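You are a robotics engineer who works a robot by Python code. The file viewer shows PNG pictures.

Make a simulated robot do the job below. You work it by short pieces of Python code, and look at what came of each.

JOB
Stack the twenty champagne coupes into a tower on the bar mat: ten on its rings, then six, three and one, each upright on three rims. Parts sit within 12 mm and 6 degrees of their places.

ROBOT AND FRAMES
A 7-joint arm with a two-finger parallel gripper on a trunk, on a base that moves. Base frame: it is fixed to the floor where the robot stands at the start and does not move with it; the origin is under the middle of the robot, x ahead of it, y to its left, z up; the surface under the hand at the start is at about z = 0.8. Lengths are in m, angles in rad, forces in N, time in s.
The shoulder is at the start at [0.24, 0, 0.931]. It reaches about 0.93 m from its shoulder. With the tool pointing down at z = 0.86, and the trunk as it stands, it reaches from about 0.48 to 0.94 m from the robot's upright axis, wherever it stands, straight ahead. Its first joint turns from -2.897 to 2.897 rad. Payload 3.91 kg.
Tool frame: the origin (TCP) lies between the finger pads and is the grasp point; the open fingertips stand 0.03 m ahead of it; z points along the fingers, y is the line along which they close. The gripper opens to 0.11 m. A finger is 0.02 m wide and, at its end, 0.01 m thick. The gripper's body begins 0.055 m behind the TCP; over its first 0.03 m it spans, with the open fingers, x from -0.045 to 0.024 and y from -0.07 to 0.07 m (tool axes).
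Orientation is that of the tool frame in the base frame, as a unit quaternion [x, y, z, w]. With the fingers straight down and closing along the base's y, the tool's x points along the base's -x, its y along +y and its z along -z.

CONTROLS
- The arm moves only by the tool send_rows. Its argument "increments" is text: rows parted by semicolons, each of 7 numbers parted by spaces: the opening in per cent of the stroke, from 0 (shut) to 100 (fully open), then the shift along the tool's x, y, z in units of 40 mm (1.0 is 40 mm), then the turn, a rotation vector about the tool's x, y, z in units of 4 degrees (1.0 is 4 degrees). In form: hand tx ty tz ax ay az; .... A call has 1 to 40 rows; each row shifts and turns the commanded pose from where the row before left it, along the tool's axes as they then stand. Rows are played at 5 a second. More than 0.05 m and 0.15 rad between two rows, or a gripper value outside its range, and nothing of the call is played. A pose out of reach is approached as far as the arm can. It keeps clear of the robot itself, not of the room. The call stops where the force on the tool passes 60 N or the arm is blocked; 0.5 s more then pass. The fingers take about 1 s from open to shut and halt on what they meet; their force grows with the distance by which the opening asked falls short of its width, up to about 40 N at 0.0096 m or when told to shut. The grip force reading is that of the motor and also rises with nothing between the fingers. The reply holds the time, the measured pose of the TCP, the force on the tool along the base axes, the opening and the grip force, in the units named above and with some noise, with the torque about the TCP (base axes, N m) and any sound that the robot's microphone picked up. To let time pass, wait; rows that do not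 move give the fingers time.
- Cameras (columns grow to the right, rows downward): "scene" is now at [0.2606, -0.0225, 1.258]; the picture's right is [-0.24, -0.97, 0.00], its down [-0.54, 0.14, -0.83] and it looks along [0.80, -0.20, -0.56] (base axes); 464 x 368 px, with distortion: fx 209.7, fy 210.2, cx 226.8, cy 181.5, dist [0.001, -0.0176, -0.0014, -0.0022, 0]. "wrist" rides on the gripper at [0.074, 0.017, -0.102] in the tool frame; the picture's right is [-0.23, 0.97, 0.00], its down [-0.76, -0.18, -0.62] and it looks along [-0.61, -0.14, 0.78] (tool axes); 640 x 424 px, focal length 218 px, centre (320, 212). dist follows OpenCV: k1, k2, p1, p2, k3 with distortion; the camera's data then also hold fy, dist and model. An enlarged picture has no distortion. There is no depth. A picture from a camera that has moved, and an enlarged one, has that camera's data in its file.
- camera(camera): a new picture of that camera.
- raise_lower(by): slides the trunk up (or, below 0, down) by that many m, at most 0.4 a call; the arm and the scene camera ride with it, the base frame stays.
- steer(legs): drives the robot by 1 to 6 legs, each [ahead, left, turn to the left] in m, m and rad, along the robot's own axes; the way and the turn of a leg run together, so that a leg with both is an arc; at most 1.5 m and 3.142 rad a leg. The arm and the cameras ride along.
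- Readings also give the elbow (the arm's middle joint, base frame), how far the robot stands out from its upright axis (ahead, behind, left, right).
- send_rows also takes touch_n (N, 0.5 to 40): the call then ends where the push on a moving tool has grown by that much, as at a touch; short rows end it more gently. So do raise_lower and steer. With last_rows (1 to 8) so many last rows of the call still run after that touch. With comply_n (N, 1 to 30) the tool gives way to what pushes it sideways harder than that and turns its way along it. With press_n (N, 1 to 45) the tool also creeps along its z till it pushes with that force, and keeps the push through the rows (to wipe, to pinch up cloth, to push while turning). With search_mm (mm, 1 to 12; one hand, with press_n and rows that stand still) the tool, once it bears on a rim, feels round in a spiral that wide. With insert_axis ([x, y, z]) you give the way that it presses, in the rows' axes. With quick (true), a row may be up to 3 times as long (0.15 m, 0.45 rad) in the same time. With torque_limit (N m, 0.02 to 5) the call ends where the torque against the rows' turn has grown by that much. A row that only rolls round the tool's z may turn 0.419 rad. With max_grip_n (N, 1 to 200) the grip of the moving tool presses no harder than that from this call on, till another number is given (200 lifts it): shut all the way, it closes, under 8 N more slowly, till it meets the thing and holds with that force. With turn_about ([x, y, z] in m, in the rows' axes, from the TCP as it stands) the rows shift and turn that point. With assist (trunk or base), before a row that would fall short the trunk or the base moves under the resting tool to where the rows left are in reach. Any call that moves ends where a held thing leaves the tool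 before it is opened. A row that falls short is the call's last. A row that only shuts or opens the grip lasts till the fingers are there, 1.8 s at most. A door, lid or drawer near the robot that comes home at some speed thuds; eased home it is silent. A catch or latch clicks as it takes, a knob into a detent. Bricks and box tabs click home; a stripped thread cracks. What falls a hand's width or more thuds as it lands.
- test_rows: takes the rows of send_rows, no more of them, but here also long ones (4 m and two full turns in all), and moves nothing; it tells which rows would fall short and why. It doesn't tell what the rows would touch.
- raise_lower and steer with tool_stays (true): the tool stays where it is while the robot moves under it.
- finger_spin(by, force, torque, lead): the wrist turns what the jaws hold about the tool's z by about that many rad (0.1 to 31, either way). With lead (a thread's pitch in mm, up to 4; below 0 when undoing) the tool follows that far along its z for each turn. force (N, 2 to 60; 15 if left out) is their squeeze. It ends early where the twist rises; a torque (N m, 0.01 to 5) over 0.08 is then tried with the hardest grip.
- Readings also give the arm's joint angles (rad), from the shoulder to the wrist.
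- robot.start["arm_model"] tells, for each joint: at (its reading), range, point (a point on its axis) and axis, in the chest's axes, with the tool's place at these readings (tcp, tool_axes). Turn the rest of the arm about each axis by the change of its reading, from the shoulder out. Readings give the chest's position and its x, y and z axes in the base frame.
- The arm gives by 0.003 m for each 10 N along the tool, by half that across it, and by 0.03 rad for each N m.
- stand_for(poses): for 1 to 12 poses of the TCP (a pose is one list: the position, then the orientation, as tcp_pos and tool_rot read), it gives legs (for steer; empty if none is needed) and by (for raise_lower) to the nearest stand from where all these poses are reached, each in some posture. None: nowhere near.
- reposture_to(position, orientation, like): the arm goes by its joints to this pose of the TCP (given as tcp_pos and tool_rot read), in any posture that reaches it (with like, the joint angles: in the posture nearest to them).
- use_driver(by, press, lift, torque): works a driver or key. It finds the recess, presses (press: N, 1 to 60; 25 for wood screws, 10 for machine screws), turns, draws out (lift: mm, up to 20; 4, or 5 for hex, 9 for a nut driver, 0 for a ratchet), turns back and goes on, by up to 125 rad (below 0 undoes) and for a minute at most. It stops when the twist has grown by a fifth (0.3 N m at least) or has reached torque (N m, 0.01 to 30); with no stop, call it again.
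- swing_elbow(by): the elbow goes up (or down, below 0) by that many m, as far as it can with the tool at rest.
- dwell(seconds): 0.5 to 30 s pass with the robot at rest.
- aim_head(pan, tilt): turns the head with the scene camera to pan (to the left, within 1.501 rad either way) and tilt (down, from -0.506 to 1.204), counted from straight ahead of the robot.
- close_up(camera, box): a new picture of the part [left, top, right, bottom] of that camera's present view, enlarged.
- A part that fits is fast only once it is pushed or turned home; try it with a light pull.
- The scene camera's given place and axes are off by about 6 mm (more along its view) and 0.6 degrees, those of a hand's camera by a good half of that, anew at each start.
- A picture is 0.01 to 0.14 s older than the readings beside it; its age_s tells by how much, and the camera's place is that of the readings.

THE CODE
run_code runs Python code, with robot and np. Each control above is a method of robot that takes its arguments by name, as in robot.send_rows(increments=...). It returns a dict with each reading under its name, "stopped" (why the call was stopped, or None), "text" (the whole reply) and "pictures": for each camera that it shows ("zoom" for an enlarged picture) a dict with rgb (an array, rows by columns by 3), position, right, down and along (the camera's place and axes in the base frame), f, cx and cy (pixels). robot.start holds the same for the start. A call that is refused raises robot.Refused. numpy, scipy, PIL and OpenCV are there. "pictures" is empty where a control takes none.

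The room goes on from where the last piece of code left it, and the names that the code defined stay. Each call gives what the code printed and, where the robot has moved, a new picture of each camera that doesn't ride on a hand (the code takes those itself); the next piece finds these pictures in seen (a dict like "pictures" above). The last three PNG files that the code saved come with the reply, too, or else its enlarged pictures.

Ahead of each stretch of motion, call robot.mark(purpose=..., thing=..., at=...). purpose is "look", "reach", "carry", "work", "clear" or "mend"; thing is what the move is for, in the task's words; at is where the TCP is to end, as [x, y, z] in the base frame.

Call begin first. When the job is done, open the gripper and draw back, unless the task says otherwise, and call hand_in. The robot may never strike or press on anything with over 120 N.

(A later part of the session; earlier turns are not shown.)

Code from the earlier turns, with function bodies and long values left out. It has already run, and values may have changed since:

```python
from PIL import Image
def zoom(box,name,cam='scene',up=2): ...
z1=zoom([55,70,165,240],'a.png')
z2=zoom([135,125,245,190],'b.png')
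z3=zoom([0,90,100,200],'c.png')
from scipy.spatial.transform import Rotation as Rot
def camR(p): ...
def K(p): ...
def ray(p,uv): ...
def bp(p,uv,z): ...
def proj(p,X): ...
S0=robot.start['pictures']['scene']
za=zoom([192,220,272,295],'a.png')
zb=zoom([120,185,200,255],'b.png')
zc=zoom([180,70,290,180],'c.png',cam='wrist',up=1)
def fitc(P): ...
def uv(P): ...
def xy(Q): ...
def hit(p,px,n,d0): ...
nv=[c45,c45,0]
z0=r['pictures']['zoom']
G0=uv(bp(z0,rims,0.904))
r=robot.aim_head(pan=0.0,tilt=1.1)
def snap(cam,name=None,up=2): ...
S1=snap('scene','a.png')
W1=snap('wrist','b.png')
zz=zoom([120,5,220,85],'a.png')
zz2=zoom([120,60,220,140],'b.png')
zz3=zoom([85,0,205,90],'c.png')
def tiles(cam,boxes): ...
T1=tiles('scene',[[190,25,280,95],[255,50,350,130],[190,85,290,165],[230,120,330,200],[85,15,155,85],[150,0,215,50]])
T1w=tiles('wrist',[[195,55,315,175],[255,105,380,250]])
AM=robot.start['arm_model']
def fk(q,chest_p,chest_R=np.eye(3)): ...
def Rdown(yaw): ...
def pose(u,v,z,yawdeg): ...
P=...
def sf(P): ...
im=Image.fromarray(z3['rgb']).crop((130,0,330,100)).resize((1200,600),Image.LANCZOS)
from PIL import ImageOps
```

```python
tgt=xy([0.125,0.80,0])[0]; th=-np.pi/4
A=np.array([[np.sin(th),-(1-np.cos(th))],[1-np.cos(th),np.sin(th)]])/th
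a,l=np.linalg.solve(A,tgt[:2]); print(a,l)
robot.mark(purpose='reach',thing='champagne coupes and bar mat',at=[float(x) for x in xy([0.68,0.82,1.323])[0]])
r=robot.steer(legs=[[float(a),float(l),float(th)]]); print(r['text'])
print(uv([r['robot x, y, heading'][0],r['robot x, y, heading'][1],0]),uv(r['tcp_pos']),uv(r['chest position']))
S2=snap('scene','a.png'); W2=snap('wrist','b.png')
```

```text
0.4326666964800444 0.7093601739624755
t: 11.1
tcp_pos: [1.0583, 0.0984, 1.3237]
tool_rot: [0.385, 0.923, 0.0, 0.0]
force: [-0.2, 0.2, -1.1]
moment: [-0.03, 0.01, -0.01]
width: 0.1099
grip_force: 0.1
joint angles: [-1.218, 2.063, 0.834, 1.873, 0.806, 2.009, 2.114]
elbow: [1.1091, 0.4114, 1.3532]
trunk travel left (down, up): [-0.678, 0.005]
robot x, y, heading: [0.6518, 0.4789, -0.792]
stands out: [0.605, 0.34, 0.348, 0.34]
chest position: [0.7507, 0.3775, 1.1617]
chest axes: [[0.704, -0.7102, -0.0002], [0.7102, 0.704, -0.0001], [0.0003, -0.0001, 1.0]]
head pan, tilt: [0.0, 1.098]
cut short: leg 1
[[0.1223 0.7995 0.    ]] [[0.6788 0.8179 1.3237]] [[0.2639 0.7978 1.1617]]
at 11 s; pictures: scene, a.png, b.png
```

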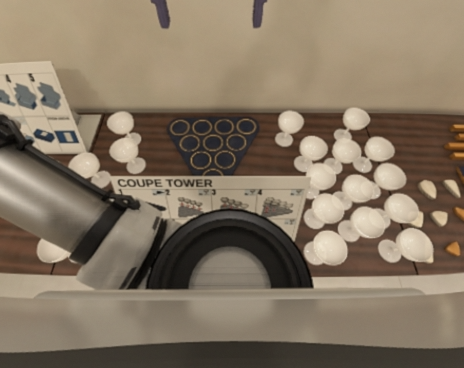

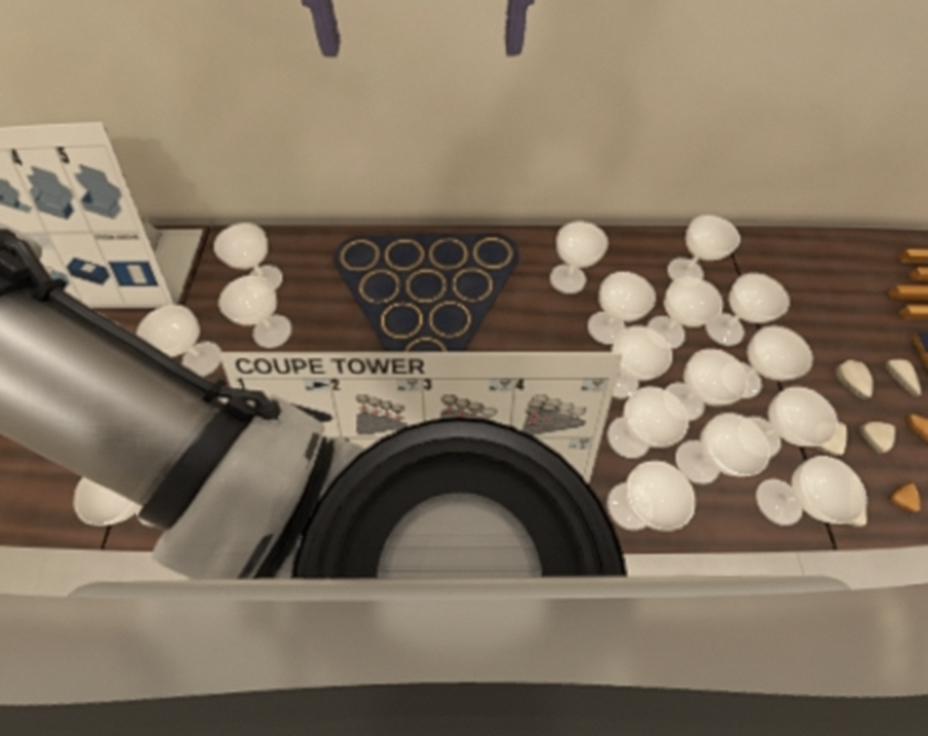

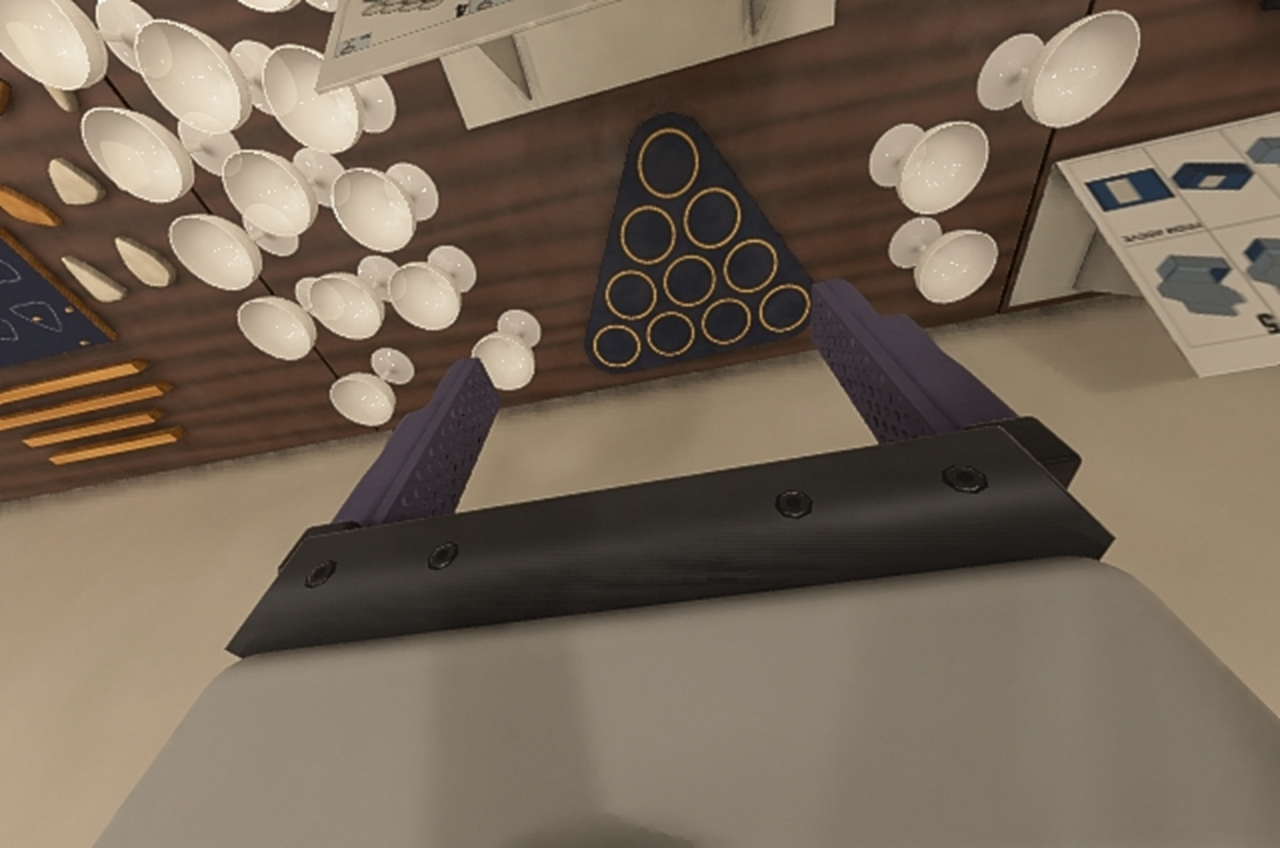

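```python
print(r['stopped'],[k for k in r.keys()])
R2=r
T2=tiles('scene',[[160,105,265,185],[265,100,345,165],[325,100,405,165],[295,150,375,215],[345,150,425,215],[295,205,375,275],[365,205,445,275],[85,105,165,180],[55,135,125,195],[30,220,100,275]])
T2w=tiles('wrist',[[285,50,415,195],[150,70,290,200],[70,60,210,190],[0,0,140,110],[100,0,220,100],[425,45,520,160],[475,0,585,75],[150,150,270,220]])
def montage(ps,name,cols=3):
    ims=[Image.fromarray(p['rgb'] if isinstance(p,dict) else p) for p in ps]
    w=max(i.width for i in ims); h=max(i.height for i in ims); rows=(len(ims)+cols-1)//cols
    M=Image.new('RGB',(w*cols,h*rows))
    for k,i in enumerate(ims): M.paste(i,((k%cols)*w,(k//cols)*h))
    M.save(name)
montage(T2,'a.png',4); montage(T2w,'b.png',3)
```

```text
None ['stopped', 'text', 't', 'tcp_pos', 'tool_rot', 'force', 'moment', 'width', 'grip_force', 'joint angles', 'elbow', 'trunk travel left (down, up)', 'robot x, y, heading', 'stands out', 'chest position', 'chest axes', 'head pan, tilt', 'cut short', 'pictures']
at 11 s; pictures: a.png, b.png
```

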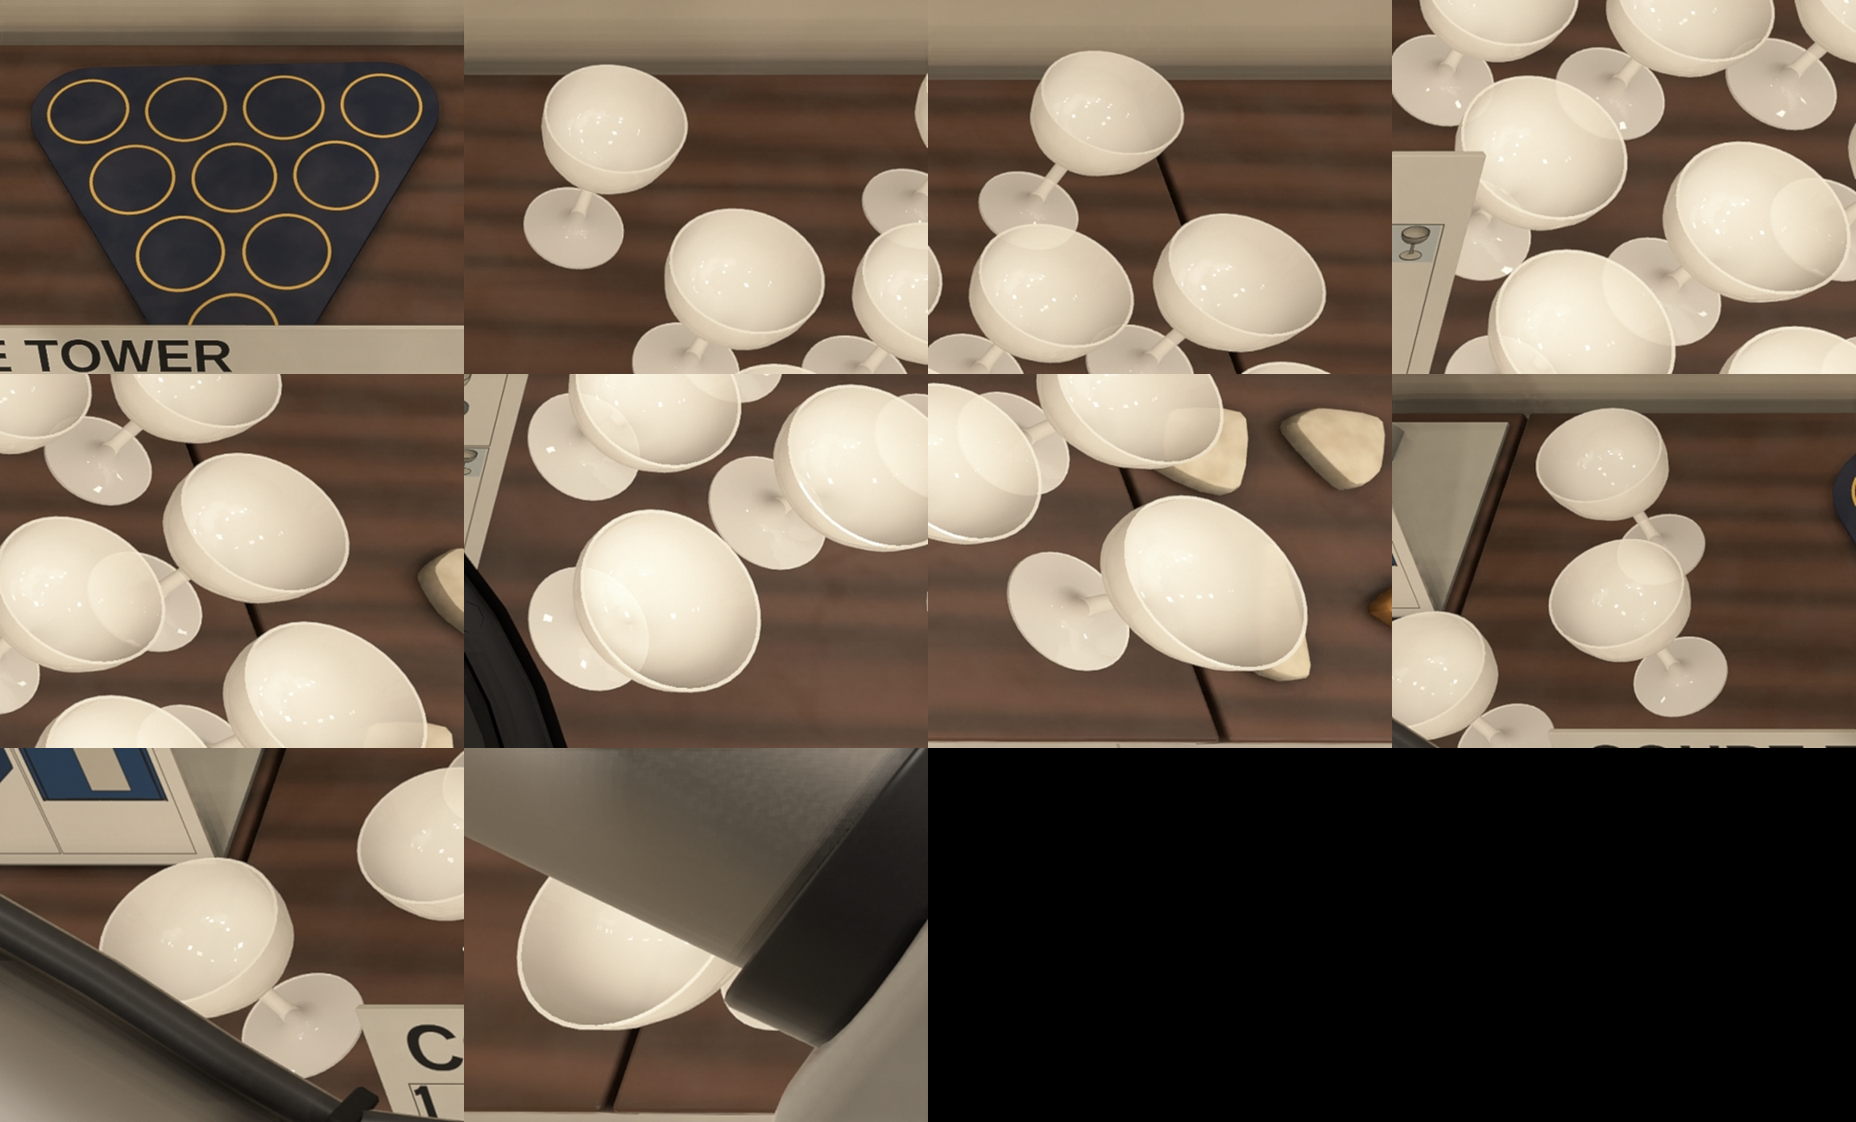

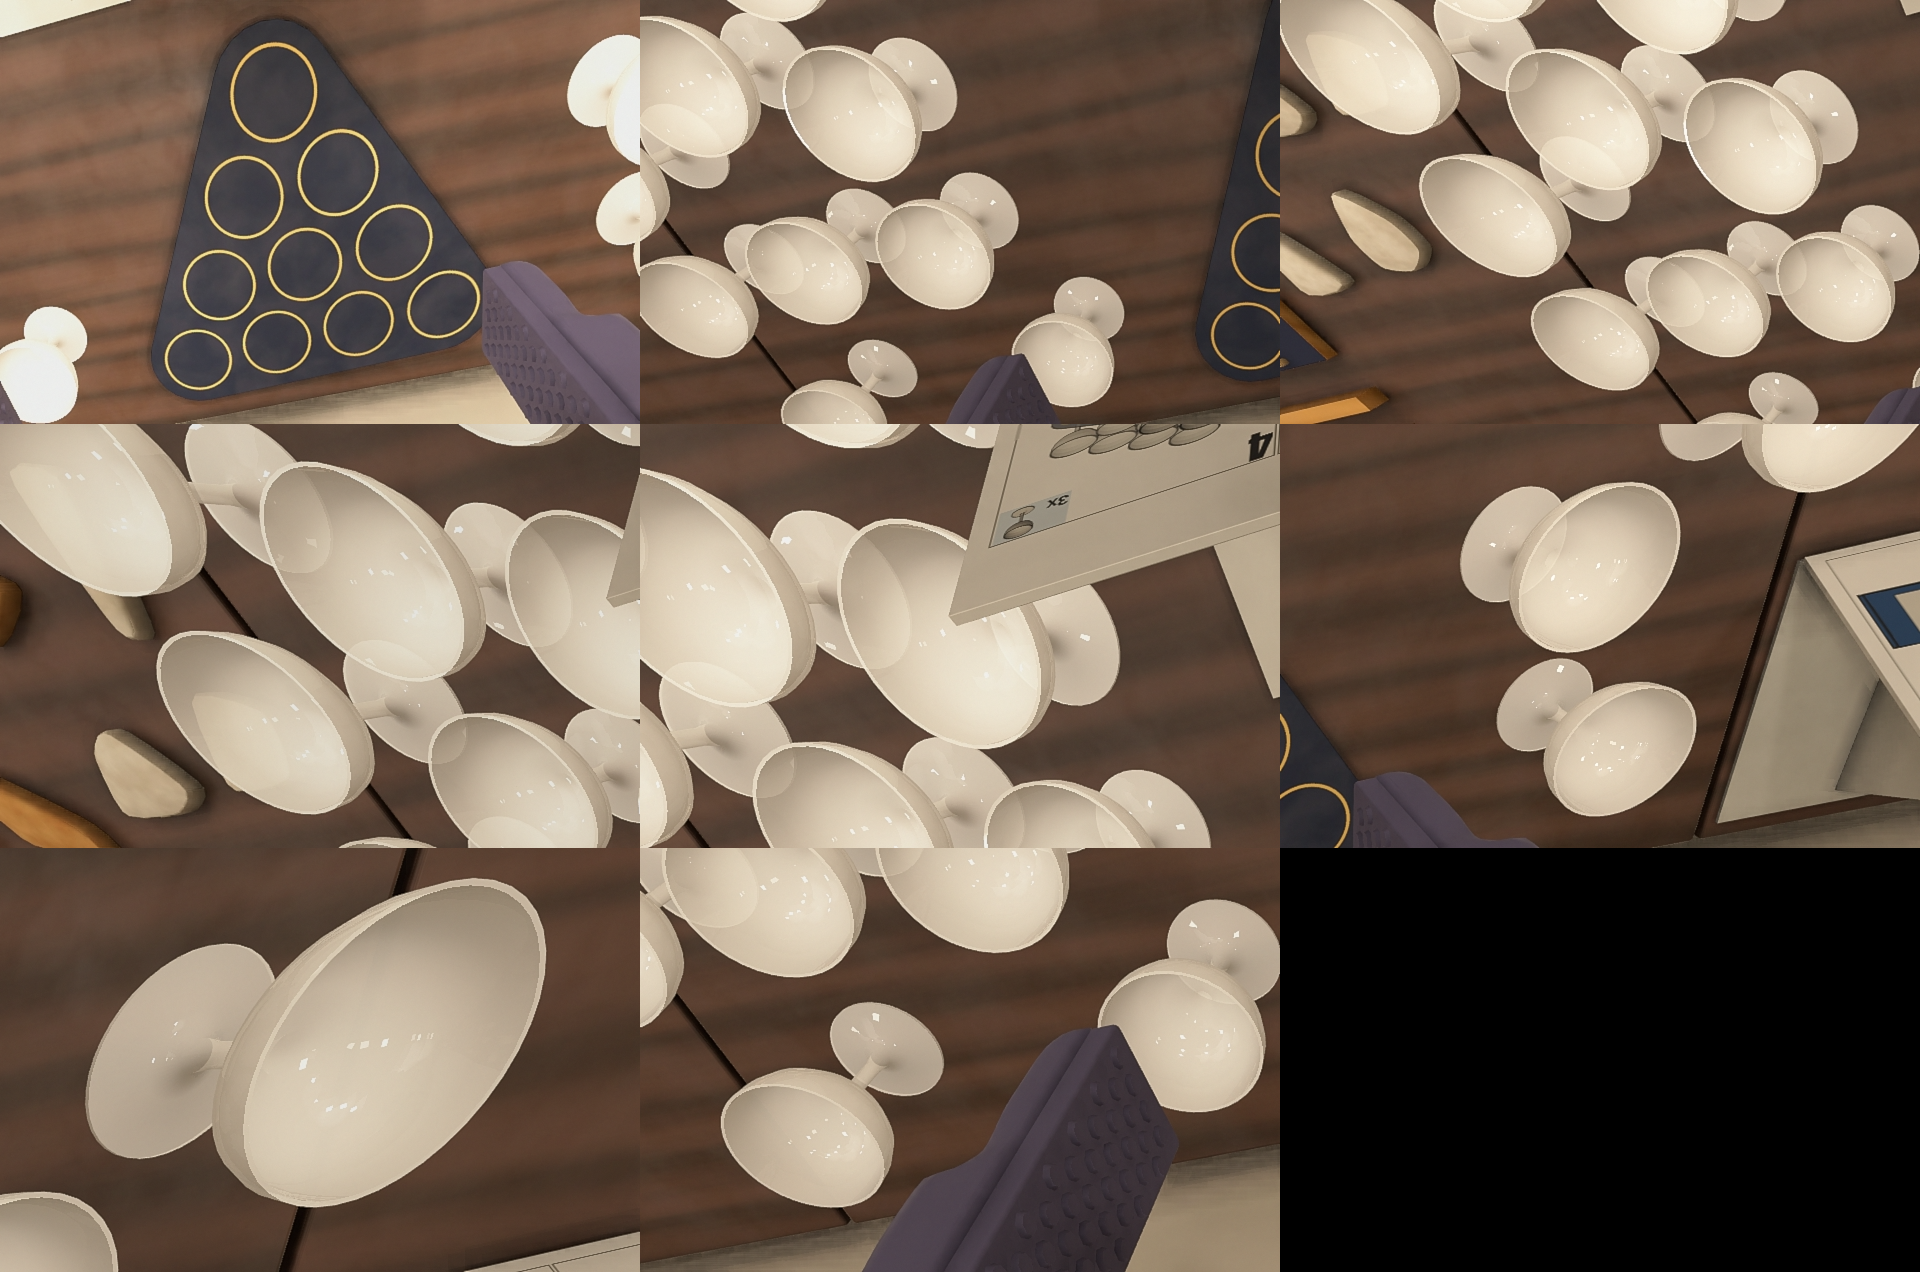

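```python
lib = r'''
import numpy as np, cv2
from scipy import ndimage as ndi
from scipy.optimize import least_squares
from scipy.spatial.transform import Rotation as Rot
from PIL import Image, ImageDraw
TT=Rot.from_euler('z',np.pi/4).as_matrix()   # base -> table axes (u into the table, v to the left)
def ortho(M):
    u,_,vt=np.linalg.svd(M); return u@vt
class View:
    def __init__(s,p,cam,grp):
        s.rgb=p['rgb']; s.cam=cam; s.grp=grp
        s.R0=TT@ortho(np.stack([p['right'],p['down'],p['along']],1).astype(float)); s.o0=TT@np.array(p['position'],float)
        s.f=p['f']; s.cx=p['cx']; s.cy=p['cy']; s.R=s.R0.copy(); s.o=s.o0.copy()
        g=s.rgb.astype(float); s.g=ndi.gaussian_filter(g.mean(2),0.7); s.y=ndi.gaussian_filter(g[...,0]-g[...,2]*0.8,0.9)
        s.obs={}
    def set(s,c,d=None):
        s.R=s.R0@Rot.from_rotvec(c[3:]).as_matrix(); s.o=s.o0+s.R0@c[:3]
        if d is not None:
            s.R=Rot.from_rotvec(d[3:]).as_matrix()@s.R; s.o=s.o+d[:3]
    def proj(s,X):
        c=(np.atleast_2d(X)-s.o)@s.R
        z=np.where(c[:,2]>1e-3,c[:,2],1e-3)
        return np.c_[s.cx+s.f*c[:,0]/z,s.cy+s.f*c[:,1]/z]
    def ray(s,px):
        px=np.atleast_2d(np.array(px,float))
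        return np.c_[(px[:,0]-s.cx)/s.f,(px[:,1]-s.cy)/s.f,np.ones(len(px))]@s.R.T
    def bp(s,px,z):
        d=s.ray(px); return s.o+d*((z-s.o[2])/d[:,2])[:,None]
def circ(c,r,th,B=None):
    P=np.c_[r*np.cos(th),r*np.sin(th),0*th]
    return np.array(c)+(P if B is None else P@B.T)
def edges(V,c,r,kind,wmm,n=72,B=None,thr=None):
    th=np.linspace(0,2*np.pi,n,endpoint=False)
    X=circ(c,r,th,B)
    if (((X-V.o)@V.R)[:,2]<0.02).any(): return None
    P=V.proj(X); T=V.proj(circ(c,r,th+1e-3,B))-P; T/=np.linalg.norm(T,axis=1,keepdims=True)+1e-12
    N=np.c_[T[:,1],-T[:,0]]; O=V.proj(circ(c,r+1e-4,th,B))-P
    sg=np.sign((N*O).sum(1)); N*=sg[:,None]
    sc=V.f/max(((np.array(c)-V.o)@V.R)[2],0.02)*1e-3   # px per mm
    w=max(wmm*sc,2.0); t=np.arange(-w-2,w+2.01,0.25)
    H,W=V.g.shape
    ok=(P[:,0]>3)&(P[:,0]<W-4)&(P[:,1]>3)&(P[:,1]<H-4)
    if ok.sum()<8: return None
    Q=P[:,None]+N[:,None]*t[None,:,None]
    im=V.y if kind=='ring' else V.g
    I=sum(ndi.map_coordinates(im,[Q[...,1]+k*T[:,None,1],Q[...,0]+k*T[:,None,0]],order=1,mode='nearest') for k in (-1.5,0,1.5))/3
    if kind=='ring': Sg=ndi.gaussian_filter1d(I,3,axis=1); Sg=Sg-np.percentile(Sg,20,axis=1)[:,None]; t0=25
    else: Sg=-np.gradient(ndi.gaussian_filter1d(I,2,axis=1),0.25,axis=1); t0=3.0
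    if thr is not None: t0=thr
    Sc=np.sqrt(np.maximum(Sg,0))*np.exp(-0.5*(t/w)**2)[None]
    pk=np.zeros_like(Sg,bool); pk[:,1:-1]=(Sg[:,1:-1]>=Sg[:,:-2])&(Sg[:,1:-1]>Sg[:,2:])
    Sc[~pk]=0; Sc[:,np.abs(t)>w]=0
    k=Sc.argmax(1); i=np.arange(n); k=np.clip(k,1,len(t)-2)
    a,b,d=Sg[i,k-1],Sg[i,k],Sg[i,k+1]; den=a-2*b+d
    tt=t[k]+0.25*np.clip(np.where(np.abs(den)>1e-9,0.5*(a-d)/np.where(np.abs(den)>1e-9,den,1),0),-1,1)
    ok&=(b>t0)&(Sc[i,k]>0)
    if ok.sum()<8: return None
    return dict(px=(P+N*tt[:,None])[ok],th=th[ok],N=N[ok],s=b[ok],sc=sc)
def cres(V,e,c,r,B=None):
    return ((V.proj(circ(c,r,e['th'],B))-e['px'])*e['N']).sum(1)/e['sc']   # mm
def draw(V,circles,pts=(),up=1):
    im=Image.fromarray(V.rgb).resize((V.rgb.shape[1]*up,V.rgb.shape[0]*up),Image.BICUBIC); d=ImageDraw.Draw(im)
    th=np.linspace(0,2*np.pi,49)
    for it in circles:
        c,r=it[:2]; B=it[2] if len(it)>2 else None
        X=circ(c,r,th,B)
        if (((X-V.o)@V.R)[:,2]<0.02).any(): continue
        for q in (V.proj(X)+.5)*up: d.ellipse([q[0]-1,q[1]-1,q[0]+1,q[1]+1],fill=(255,0,0))
    for q in pts:
        q=(np.array(q)+.5)*up; d.ellipse([q[0]-1,q[1]-1,q[0]+1,q[1]+1],fill=(0,200,255))
    return np.array(im)
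'''
open('lib.py','w').write(lib); exec(lib)
VS=[View(p,'s','s0') for p in (za,zb,z0,z2)]+[View(p,'s','s1') for p in T1[:4]+[zz3]]+[View(p,'s','s2') for p in T2]
VS+=[View(zc,'w','w0')]+[View(p,'w','w1') for p in T1w]+[View(p,'w','w2') for p in T2w]
G=np.vstack([G0[:,:2],[[0.463,1.2486],[0.4653,1.1222],[0.5661,1.2521],[0.5631,1.1456],[0.8835,1.1805],[0.7701,1.1417],[0.7075,1.2452]]])
def ringpos(m):
    cu,cv,ang,p=m; out=[]
    for row in range(4):
        for k in range(4-row):
            out.append([(1-row)*p*np.sqrt(3)/2,((3-row)/2-k)*p])
    out=np.array(out); c,s=np.cos(ang),np.sin(ang)
    return out@np.array([[c,s],[-s,c]])+[cu,cv]
vs=[v for v in VS if v.grp=='s2'][0]; vw=[v for v in VS if v.grp=='w2'][0]
ps=vs.bp([[88,111],[186,109],[284,107],[381,105],[132,179],[234,177],[336,175],[180,253],[287,251]],0.804); print(ps)
pw=vw.bp([[443,304],[358,323],[277,341],[198,359],[394,242],[305,264],[219,285],[338,172],[244,197],[274,92]],0.804); print(pw)
# fit each circle in each view on its own, starting from the rough places
def fit1(V,c,r,kind,ws=(9,5,2.5,1.5),free_r=False,B=None):
    c=np.array(c,float)
    for w in ws:
        e=edges(V,c,r,kind,w,B=B)
        if e is None: return None
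        s=least_squares(lambda x:cres(V,e,[c[0]+x[0]*1e-3,c[1]+x[1]*1e-3,c[2]],r+(x[2]*1e-3 if free_r else 0),B),[0,0,0],loss='cauchy',f_scale=w/4)
        c[:2]+=s.x[:2]*1e-3
        if free_r: r+=s.x[2]*1e-3
    return c,r,(np.abs(s.fun)<0.6).sum(),e
def search1(V,c,r,kind,rng=0.03):
    th=np.linspace(0,2*np.pi,48,endpoint=False); best=(-1,None)
    d=np.arange(-rng,rng+1e-9,0.0015); D=np.stack(np.meshgrid(d,d),-1).reshape(-1,2); D=np.c_[D,0*D[:,0]]
    def samp(rr):
        X=(circ(c,rr,th)[None]+D[:,None]).reshape(-1,3); P=V.proj(X)
        return ndi.map_coordinates(V.g,[P[:,1],P[:,0]],order=1,mode='constant',cval=np.nan).reshape(len(D),-1)
    S=np.nan_to_num(np.sign(samp(r-0.001)-samp(r+0.002))*np.sqrt(np.abs(samp(r-0.001)-samp(r+0.002)))).sum(1)
    k=S.argmax(); return np.array(c)+D[k],S[k]
for i in range(20):
    out=[]
    for V in VS:
        q=V.proj([*G[i],0.904])[0]; H,W=V.g.shape
        if not(20<q[0]<W-20 and 20<q[1]<H-20): continue
        c,sco=search1(V,[*G[i],0.904],0.042,'edge',0.024)
        f=fit1(V,c,0.042,'edge',ws=(3,2,1.5))
        if f and f[2]>36: out.append('%s %.0f %.0f (%d)'%(V.grp,f[0][0]*1e3,f[0][1]*1e3,f[2]))
    print(i,G[i],out)
```

```text
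[[0.9284 0.9798 0.804 ]
 [0.9302 0.8918 0.804 ]
 [0.9321 0.8037 0.804 ]
 [0.934  0.7162 0.804 ]
 [0.8525 0.9346 0.804 ]
 [0.8542 0.8468 0.804 ]
 [0.8559 0.7587 0.804 ]
 [0.7767 0.8894 0.804 ]
 [0.7782 0.8012 0.804 ]]
[[0.9204 0.9823 0.804 ]
 [0.9211 0.895  0.804 ]
 [0.9217 0.8086 0.804 ]
 [0.9228 0.7208 0.804 ]
 [0.845  0.9383 0.804 ]
 [0.8463 0.8512 0.804 ]
 [0.8473 0.7635 0.804 ]
 [0.7699 0.894  0.804 ]
 [0.771  0.8066 0.804 ]
 [0.695  0.8498 0.804 ]]
0 [0.4411 0.5259] ['s0 450 535 (71)', 's0 450 536 (53)', 's1 451 539 (39)', 's2 450 534 (69)', 'w1 444 537 (67)']
1 [0.5481 0.5129] ['s0 555 518 (44)', 's0 555 518 (51)', 's1 557 522 (37)', 's2 555 516 (47)', 's2 555 516 (38)', 'w1 549 519 (64)', 'w2 551 523 (41)', 'w2 551 523 (63)']
2 [0.5078 0.4148] ['s0 513 418 (45)', 's1 516 421 (43)', 's1 516 421 (41)', 's2 514 416 (44)', 'w1 508 420 (66)', 'w1 508 420 (66)', 'w2 510 424 (71)', 'w2 510 424 (43)']
3 [0.4494 0.3089] ['s0 452 309 (71)', 's0 451 309 (63)', 's1 454 311 (51)', 's2 453 307 (69)', 'w0 447 311 (69)', 'w1 447 311 (70)']
4 [0.5483 0.3053] ['s0 553 308 (47)', 's1 555 310 (41)', 's2 554 304 (44)', 'w1 546 310 (67)', 'w1 546 310 (65)', 'w2 548 314 (48)', 'w2 548 314 (72)']
5 [0.6083 0.4128] ['s0 615 417 (46)', 's2 615 413 (52)', 's2 616 413 (41)', 'w1 608 417 (65)', 'w2 610 421 (47)', 'w2 610 421 (71)', 'w2 610 421 (47)']
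6 [0.6443 0.5092] ['s0 658 519 (38)', 's2 657 514 (50)', 'w1 649 518 (64)', 'w2 651 522 (70)', 'w2 651 522 (71)']
7 [0.7492 0.5161] ['s0 764 523 (38)', 's2 759 517 (40)', 'w1 751 520 (64)', 'w2 753 523 (69)', 'w2 753 523 (69)']
8 [0.863  0.5751] ['w2 863 579 (55)', 'w2 863 579 (55)']
9 [0.7392 0.4116] ['s2 749 411 (41)', 'w1 740 416 (56)', 'w2 742 419 (70)', 'w2 742 419 (69)', 'w2 742 419 (48)']
10 [0.8757 0.3426] ['w2 875 349 (70)']
11 [0.75   0.3049] ['s2 756 301 (38)', 'w2 747 310 (54)', 'w2 747 311 (70)']
12 [0.6465 0.3039] ['s1 656 309 (39)', 's2 654 303 (41)', 'w1 646 309 (51)', 'w1 646 308 (66)', 'w2 648 312 (70)']
13 [0.463  1.2486] []
14 [0.4653 1.1222] ['s1 466 1125 (38)']
15 [0.5661 1.2521] []
16 [0.5631 1.1456] []
17 [0.8835 1.1805] ['s2 871 1159 (49)', 'w2 868 1161 (69)']
18 [0.7701 1.1417] ['s2 755 1122 (62)', 's2 755 1122 (39)', 'w2 754 1125 (68)']
19 [0.7075 1.2452] ['s2 699 1233 (53)', 'w2 699 1237 (70)']
at 11 s; pictures: none, as the robot has not moved
```

```python
M=dict(zt=0.8,H=0.104,R=0.042,rf=0.033,mat=np.array([0.848,0.850,0.015,0.0875]),rr=0.034,hm=0.004,G=G.copy(),cs=np.zeros(6),cw=np.zeros(6),odo=np.zeros(6),gd={})
M['G'][:13]=np.array([[447,536],[552,520],[510,420],[449,310],[549,310],[611,417],[653,519],[755,521],[865,577],[744,416],[878,345],[750,307],[649,308]])/1e3
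M['G'][17:]=[[.869,1.16],[.754,1.124],[.699,1.235]]
M['G'][13:17]=[[.458,1.238],[.462,1.112],[.558,1.238],[.555,1.13]]
OLD={'s0','s1','w0','w1'}
def target(M,key):
    k,i=key
    if k=='rim': return np.r_[M['G'][i],M['zt']+M['H']],M['R']
    if k=='foot': return np.r_[M['G'][i],M['zt']+0.0015],M['rf']
    if k=='ring': return np.r_[ringpos(M['mat'])[i],M['zt']+M['hm']],M['rr']
def setcams(M,VS):
    for V in VS:
        d=M['gd'].get(V.grp,np.zeros(6))+(M['odo'] if V.grp in OLD else 0)
        V.set(M['cs'] if V.cam=='s' else M['cw'],d)
def inview(V,c,m=15):
    if ((c-V.o)@V.R)[2]<0.03: return False
    q=V.proj(c)[0]; H,W=V.g.shape
    return m<q[0]<W-m and m<q[1]<H-m
for V in VS:
    V.obs={}
    for i in range(20):
        c,rr=target(M,('rim',i))
        if not inview(V,c) or i in(13,14,15,16): continue
        c,_=search1(V,c,rr,'edge',0.012); f=fit1(V,c,rr,'edge',ws=(3,2,1.5))
        if f and f[2]>36: V.obs[('rim',i)]=f[3]
    if V.grp in('s2','w2'):
        for i in range(10):
            c,rr=target(M,('ring',i))
            if not inview(V,c): continue
            f=fit1(V,c,rr,'ring',ws=(12,6,3,2),free_r=True)
            if f and f[2]>55: V.obs[('ring',i)]=f[3]
def bundle(M,VS,verbose=True,extra=None):
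    groups=sorted({V.grp for V in VS}); 
    for g in groups: M['gd'].setdefault(g,np.zeros(6))
    def pack(M): return np.r_[M['zt'],M['H'],M['R'],M['rf'],M['rr'],M['hm'],M['mat'],M['cs'],M['cw'],M['odo'],M['G'].ravel(),np.concatenate([M['gd'][g] for g in groups])]
    def unpack(x):
        N=dict(M); N.update(zt=x[0],H=x[1],R=x[2],rf=x[3],rr=x[4],hm=x[5],mat=x[6:10],cs=x[10:16],cw=x[16:22],odo=x[22:28],G=x[28:68].reshape(20,2))
        N['gd']=dict(M['gd']); N['gd'].update({g:x[68+6*k:74+6*k] for k,g in enumerate(groups)}); return N
    x0=pack(M); G00=M['G'].copy()
    def res(x):
        N=unpack(x); setcams(N,VS); out=[]; rp={}
        for V in VS:
            for key,e in V.obs.items():
                if key not in rp: rp[key]=target(N,key)
                c,rr=rp[key]; z=cres(V,e,c,rr)/0.3
                out.append(np.sign(z)*np.sqrt(np.log1p(z*z))*0.45)
        pri=[(N['zt']-0.8)/0.01,(N['hm']-0.004)/0.002,(N['rf']-0.033)/0.005]
        out+=[pri,N['cs']/[.004,.004,.007,.008,.008,.008],N['cw']/[.0025,.0025,.004,.005,.005,.005],N['odo']/[.002,.002,.0002,.0002,.0002,.002],(N['G']-G00).ravel()/0.05]
        out+=[N['gd'][g]/[.0005,.0005,.0005,.0008,.0008,.0008] for g in groups]
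        if extra: out.append(extra(N))
        return np.concatenate(out)
    s=least_squares(res,x0,x_scale=1e-3,method='trf',max_nfev=25)
    N=unpack(s.x); setcams(N,VS)
    sd=np.sqrt(np.diag(np.linalg.inv(s.jac.T@s.jac)))
    if verbose:
        print('cost',s.cost,len(s.fun),{k:np.round(N[k],4) for k in('zt','H','R','rf','rr','hm','mat','cs','cw','odo')}); print(' sd',np.round(sd[:28]*1e3,2))
    return N
import time; t0=time.time()
M=bundle(M,VS); print(time.time()-t0)
def reobs(M,VS,w=2.0,keys=None):
    setcams(M,VS)
    for V in VS:
        V.obs={}
        for key in keys or [(k,i) for k in('rim','foot') for i in range(20)]+[('ring',i) for i in range(10)]:
            c,rr=target(M,key)
            if not inview(V,c,0): continue
            e=edges(V,c,rr,'ring' if key[0]=='ring' else 'edge',w)
            if e is not None and (np.abs(cres(V,e,c,rr))<w*0.45).sum()>24: V.obs[key]=e
reobs(M,VS,2.5); M=bundle(M,VS); reobs(M,VS,1.5); M=bundle(M,VS); print(time.time()-t0)
print(M['G']); print(M['gd'])
def ov(V,M): return draw(V,[target(M,k) for k in [(k,i) for k in('rim','foot') for i in range(20)]+[('ring',i) for i in range(10)]])
montage([ov(V,M) for V in VS if V.grp in('s2',)]+[ov(VS[8],M)],'a.png',4); montage([ov(V,M) for V in VS if V.cam=='w'][:9],'b.png',3)
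```

```text
cost 151.8233765690029 6460 {'zt': np.float64(0.8033), 'H': np.float64(0.1008), 'R': np.float64(0.0421), 'rf': np.float64(0.033), 'rr': np.float64(0.035), 'hm': np.float64(0.0041), 'mat': array([0.8468, 0.8488, 0.0126, 0.0869]), 'cs': array([-0.0011, -0.0065, -0.0007, -0.0137, -0.0029,  0.0051]), 'cw': array([-0.0013,  0.0029, -0.0002,  0.0015,  0.0005, -0.001 ]), 'odo': array([-0.0005, -0.0004, -0.    ,  0.0001, -0.    , -0.0006])}
 sd [2.75 1.99 0.11 5.   0.1  1.96 1.32 1.82 1.95 0.24 1.79 1.37 1.53 0.61 1.18 1.63 1.73 1.23 1.48 0.72 1.34 1.6  1.41 1.35 0.19 0.2  0.2  0.76]
25.990849018096924
cost 410.93466067120266 10497 {'zt': np.float64(0.8001), 'H': np.float64(0.105), 'R': np.float64(0.0421), 'rf': np.float64(0.0332), 'rr': np.float64(0.035), 'hm': np.float64(0.0072), 'mat': array([0.8479, 0.8481, 0.0111, 0.087 ]), 'cs': array([-0.0014, -0.0075, -0.0002, -0.0137, -0.002 ,  0.0065]), 'cw': array([-0.0014,  0.0036,  0.0002,  0.0011, -0.0004,  0.0001]), 'odo': array([-0.0007, -0.0001, -0.    ,  0.0001, -0.    , -0.0005])}
 sd [1.85 0.3  0.1  0.09 0.09 0.17 1.21 1.77 1.75 0.21 1.77 1.27 1.42 0.51 1.08 1.42 1.7  1.16 1.37 0.63 1.19 1.43 1.38 1.25 0.19 0.19 0.19 0.7 ]
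cost 731.8533500671532 16206 {'zt': np.float64(0.7995), 'H': np.float64(0.1052), 'R': np.float64(0.0421), 'rf': np.float64(0.0334), 'rr': np.float64(0.0351), 'hm': np.float64(0.0073), 'mat': array([0.848 , 0.8484, 0.0111, 0.0871]), 'cs': array([-0.0014, -0.0071, -0.0002, -0.0136, -0.0022,  0.0066]), 'cw': array([-0.0012,  0.0035, -0.0001,  0.0011, -0.0002,  0.0002]), 'odo': array([-0.0007, -0.    , -0.    ,  0.0001, -0.    , -0.0007])}
 sd [1.8  0.24 0.1  0.08 0.08 0.08 1.17 1.76 1.74 0.2  1.76 1.24 1.41 0.5  1.07 1.4  1.7  1.14 1.36 0.56 1.16 1.41 1.38 1.23 0.19 0.19 0.19 0.68]
125.62557554244995
[[0.4474 0.5378]
 [0.5521 0.52  ]
 [0.5111 0.42  ]
 [0.449  0.3111]
 [0.5492 0.3097]
 [0.6113 0.4175]
 [0.6522 0.5185]
 [0.7547 0.5205]
 [0.8644 0.5766]
 [0.7435 0.4161]
 [0.8772 0.346 ]
 [0.7492 0.3069]
 [0.6492 0.3083]
 [0.458  1.238 ]
 [0.4611 1.1131]
 [0.558  1.238 ]
 [0.555  1.13  ]
 [0.8692 1.1592]
 [0.7551 1.1234]
 [0.7001 1.2359]]
{'s0': array([ 0.    , -0.0006,  0.0001,  0.0003,  0.0003,  0.0003]), 's1': array([-0.0003,  0.0003, -0.0002,  0.0001, -0.0004,  0.0004]), 's2': array([ 0.0003,  0.0001,  0.0001, -0.0002,  0.0004, -0.0005]), 'w0': array([-0.0005,  0.0002,  0.0001, -0.    , -0.    ,  0.0002]), 'w1': array([ 0.0007,  0.0001, -0.0001,  0.0008,  0.0001, -0.001 ]), 'w2': array([-0.0003, -0.0001,  0.0001, -0.0006,  0.0005,  0.0007])}
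at 11 s; pictures: a.png, b.png
```

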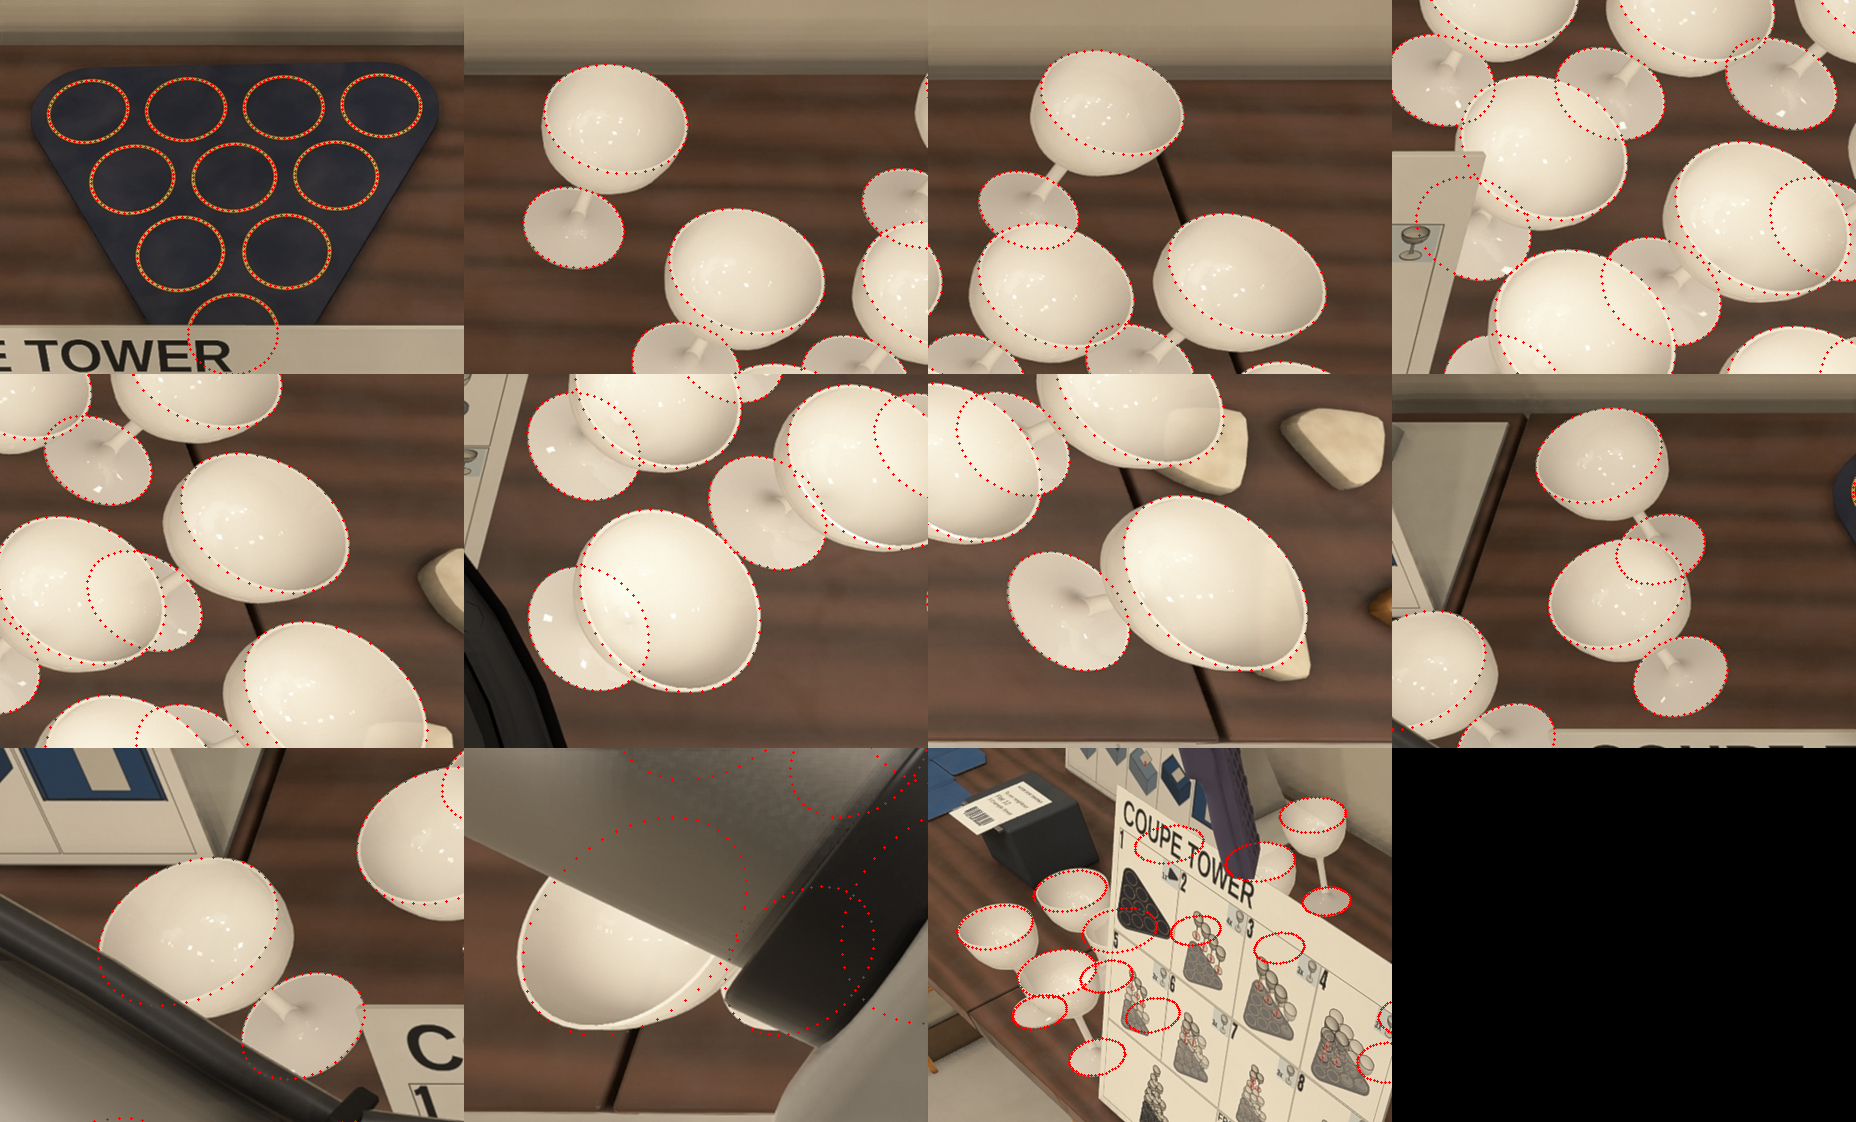

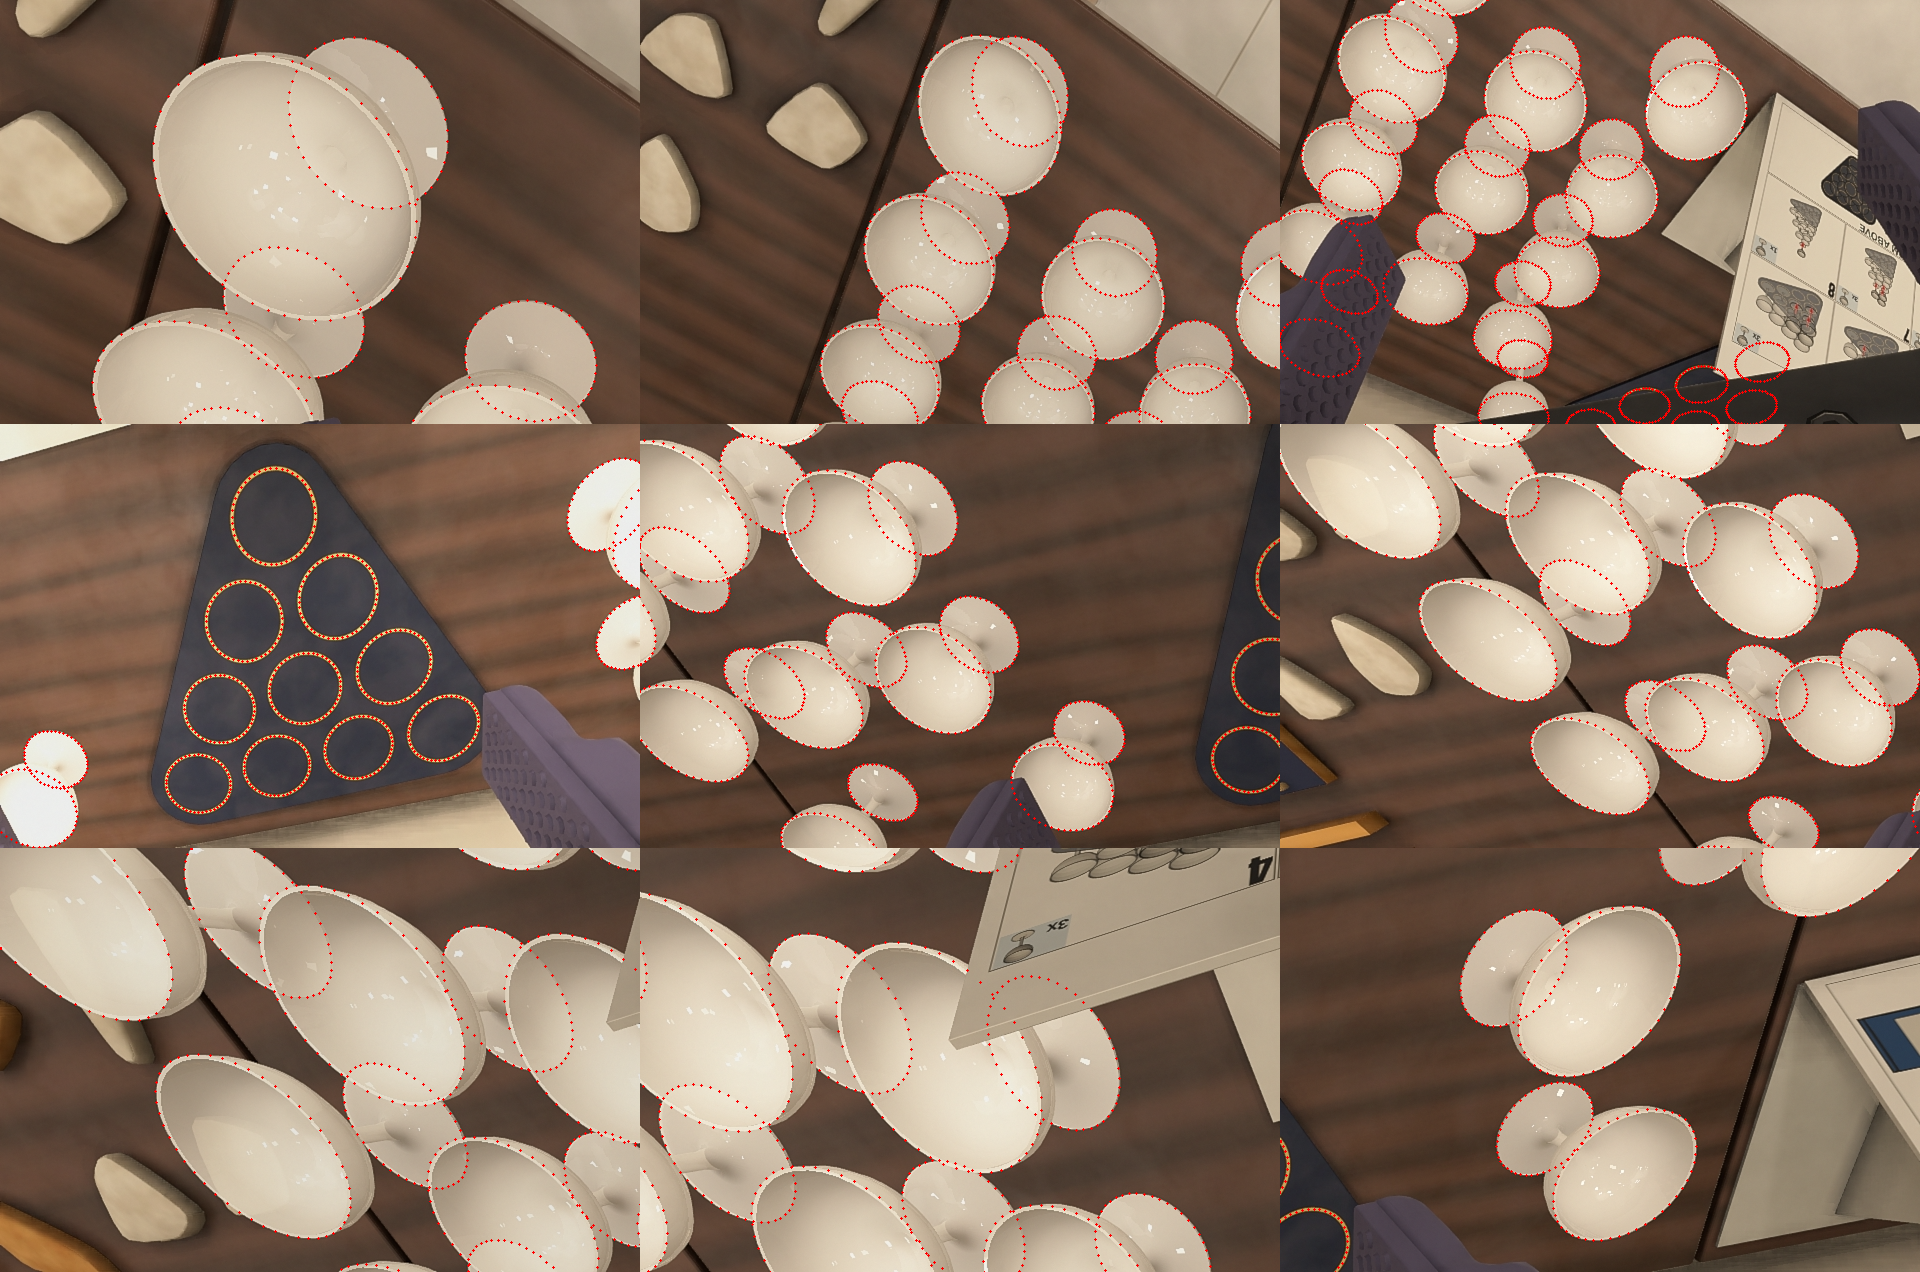

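```python
def toolpose(r):
    return TT@np.array(r['tcp_pos'],float), TT@Rot.from_quat(r['tool_rot']).as_matrix()
def mkview(p,cam,grp,M=None):
    V=View(p,cam,grp); M=M or globals()['M']; V.set(M['cs'] if cam=='s' else M['cw'],M['gd'].get(grp)); return V
pa=robot.close_up(camera='scene',box=[140,0,200,48])['pictures']['zoom']
pb=robot.close_up(camera='scene',box=[230,0,290,48])['pictures']['zoom']
pc=robot.close_up(camera='wrist',box=[140,165,290,285])['pictures']['zoom']
pd=robot.close_up(camera='wrist',box=[385,125,555,245])['pictures']['zoom']
def drawlines(V,segs,up=1,col=(255,0,0),base=None):
    im=Image.fromarray(V.rgb if base is None else base)
    if base is None: im=im.resize((V.rgb.shape[1]*up,V.rgb.shape[0]*up),Image.BICUBIC)
    d=ImageDraw.Draw(im)
    for a,b in segs:
        if min(((np.array([a,b])-V.o)@V.R)[:,2])<0.005: continue
        q=(V.proj(np.array([a,b]))+.5)*up; d.line([*q[0],*q[1]],fill=col)
    return np.array(im)
def boxsegs(lo,hi,p,R):
    import itertools
    C=[np.array(c) for c in itertools.product(*zip(lo,hi))]
    return [(p+R@a,p+R@b) for i,a in enumerate(C) for b in C[i+1:] if (a!=b).sum()==1]
tp,tR=toolpose(R2)
segs=boxsegs([-.01,.055,0],[.01,.065,.03],tp,tR)+boxsegs([-.01,-.065,0],[.01,-.055,.03],tp,tR)+boxsegs([-.045,-.07,-.085],[.024,.07,-.055],tp,tR)
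FV=[mkview(pa,'s','s2'),mkview(pb,'s','s2'),mkview(pc,'w','w2'),mkview(pd,'w','w2')]
montage([drawlines(V,segs,2) for V in FV[2:]],'a.png',2)
tp0,tR0=toolpose(robot.start)
segs0=boxsegs([-.01,.055,0],[.01,.065,.03],tp0,tR0)+boxsegs([-.01,-.065,0],[.01,-.055,.03],tp0,tR0)+boxsegs([-.045,-.07,-.085],[.024,.07,-.055],tp0,tR0)+boxsegs([.06,.0,-.13],[.10,.04,-.09],tp0,tR0)
V1=View(z1,'s','s0'); V2=View(z2,'s','s0'); setcams(M,[V1,V2])
montage([drawlines(V,segs,2) for V in FV[:2]]+[drawlines(V,segs0,2) for V in (V1,V2)],'b.png',2)
```

```text
at 11 s; pictures: b.png
```

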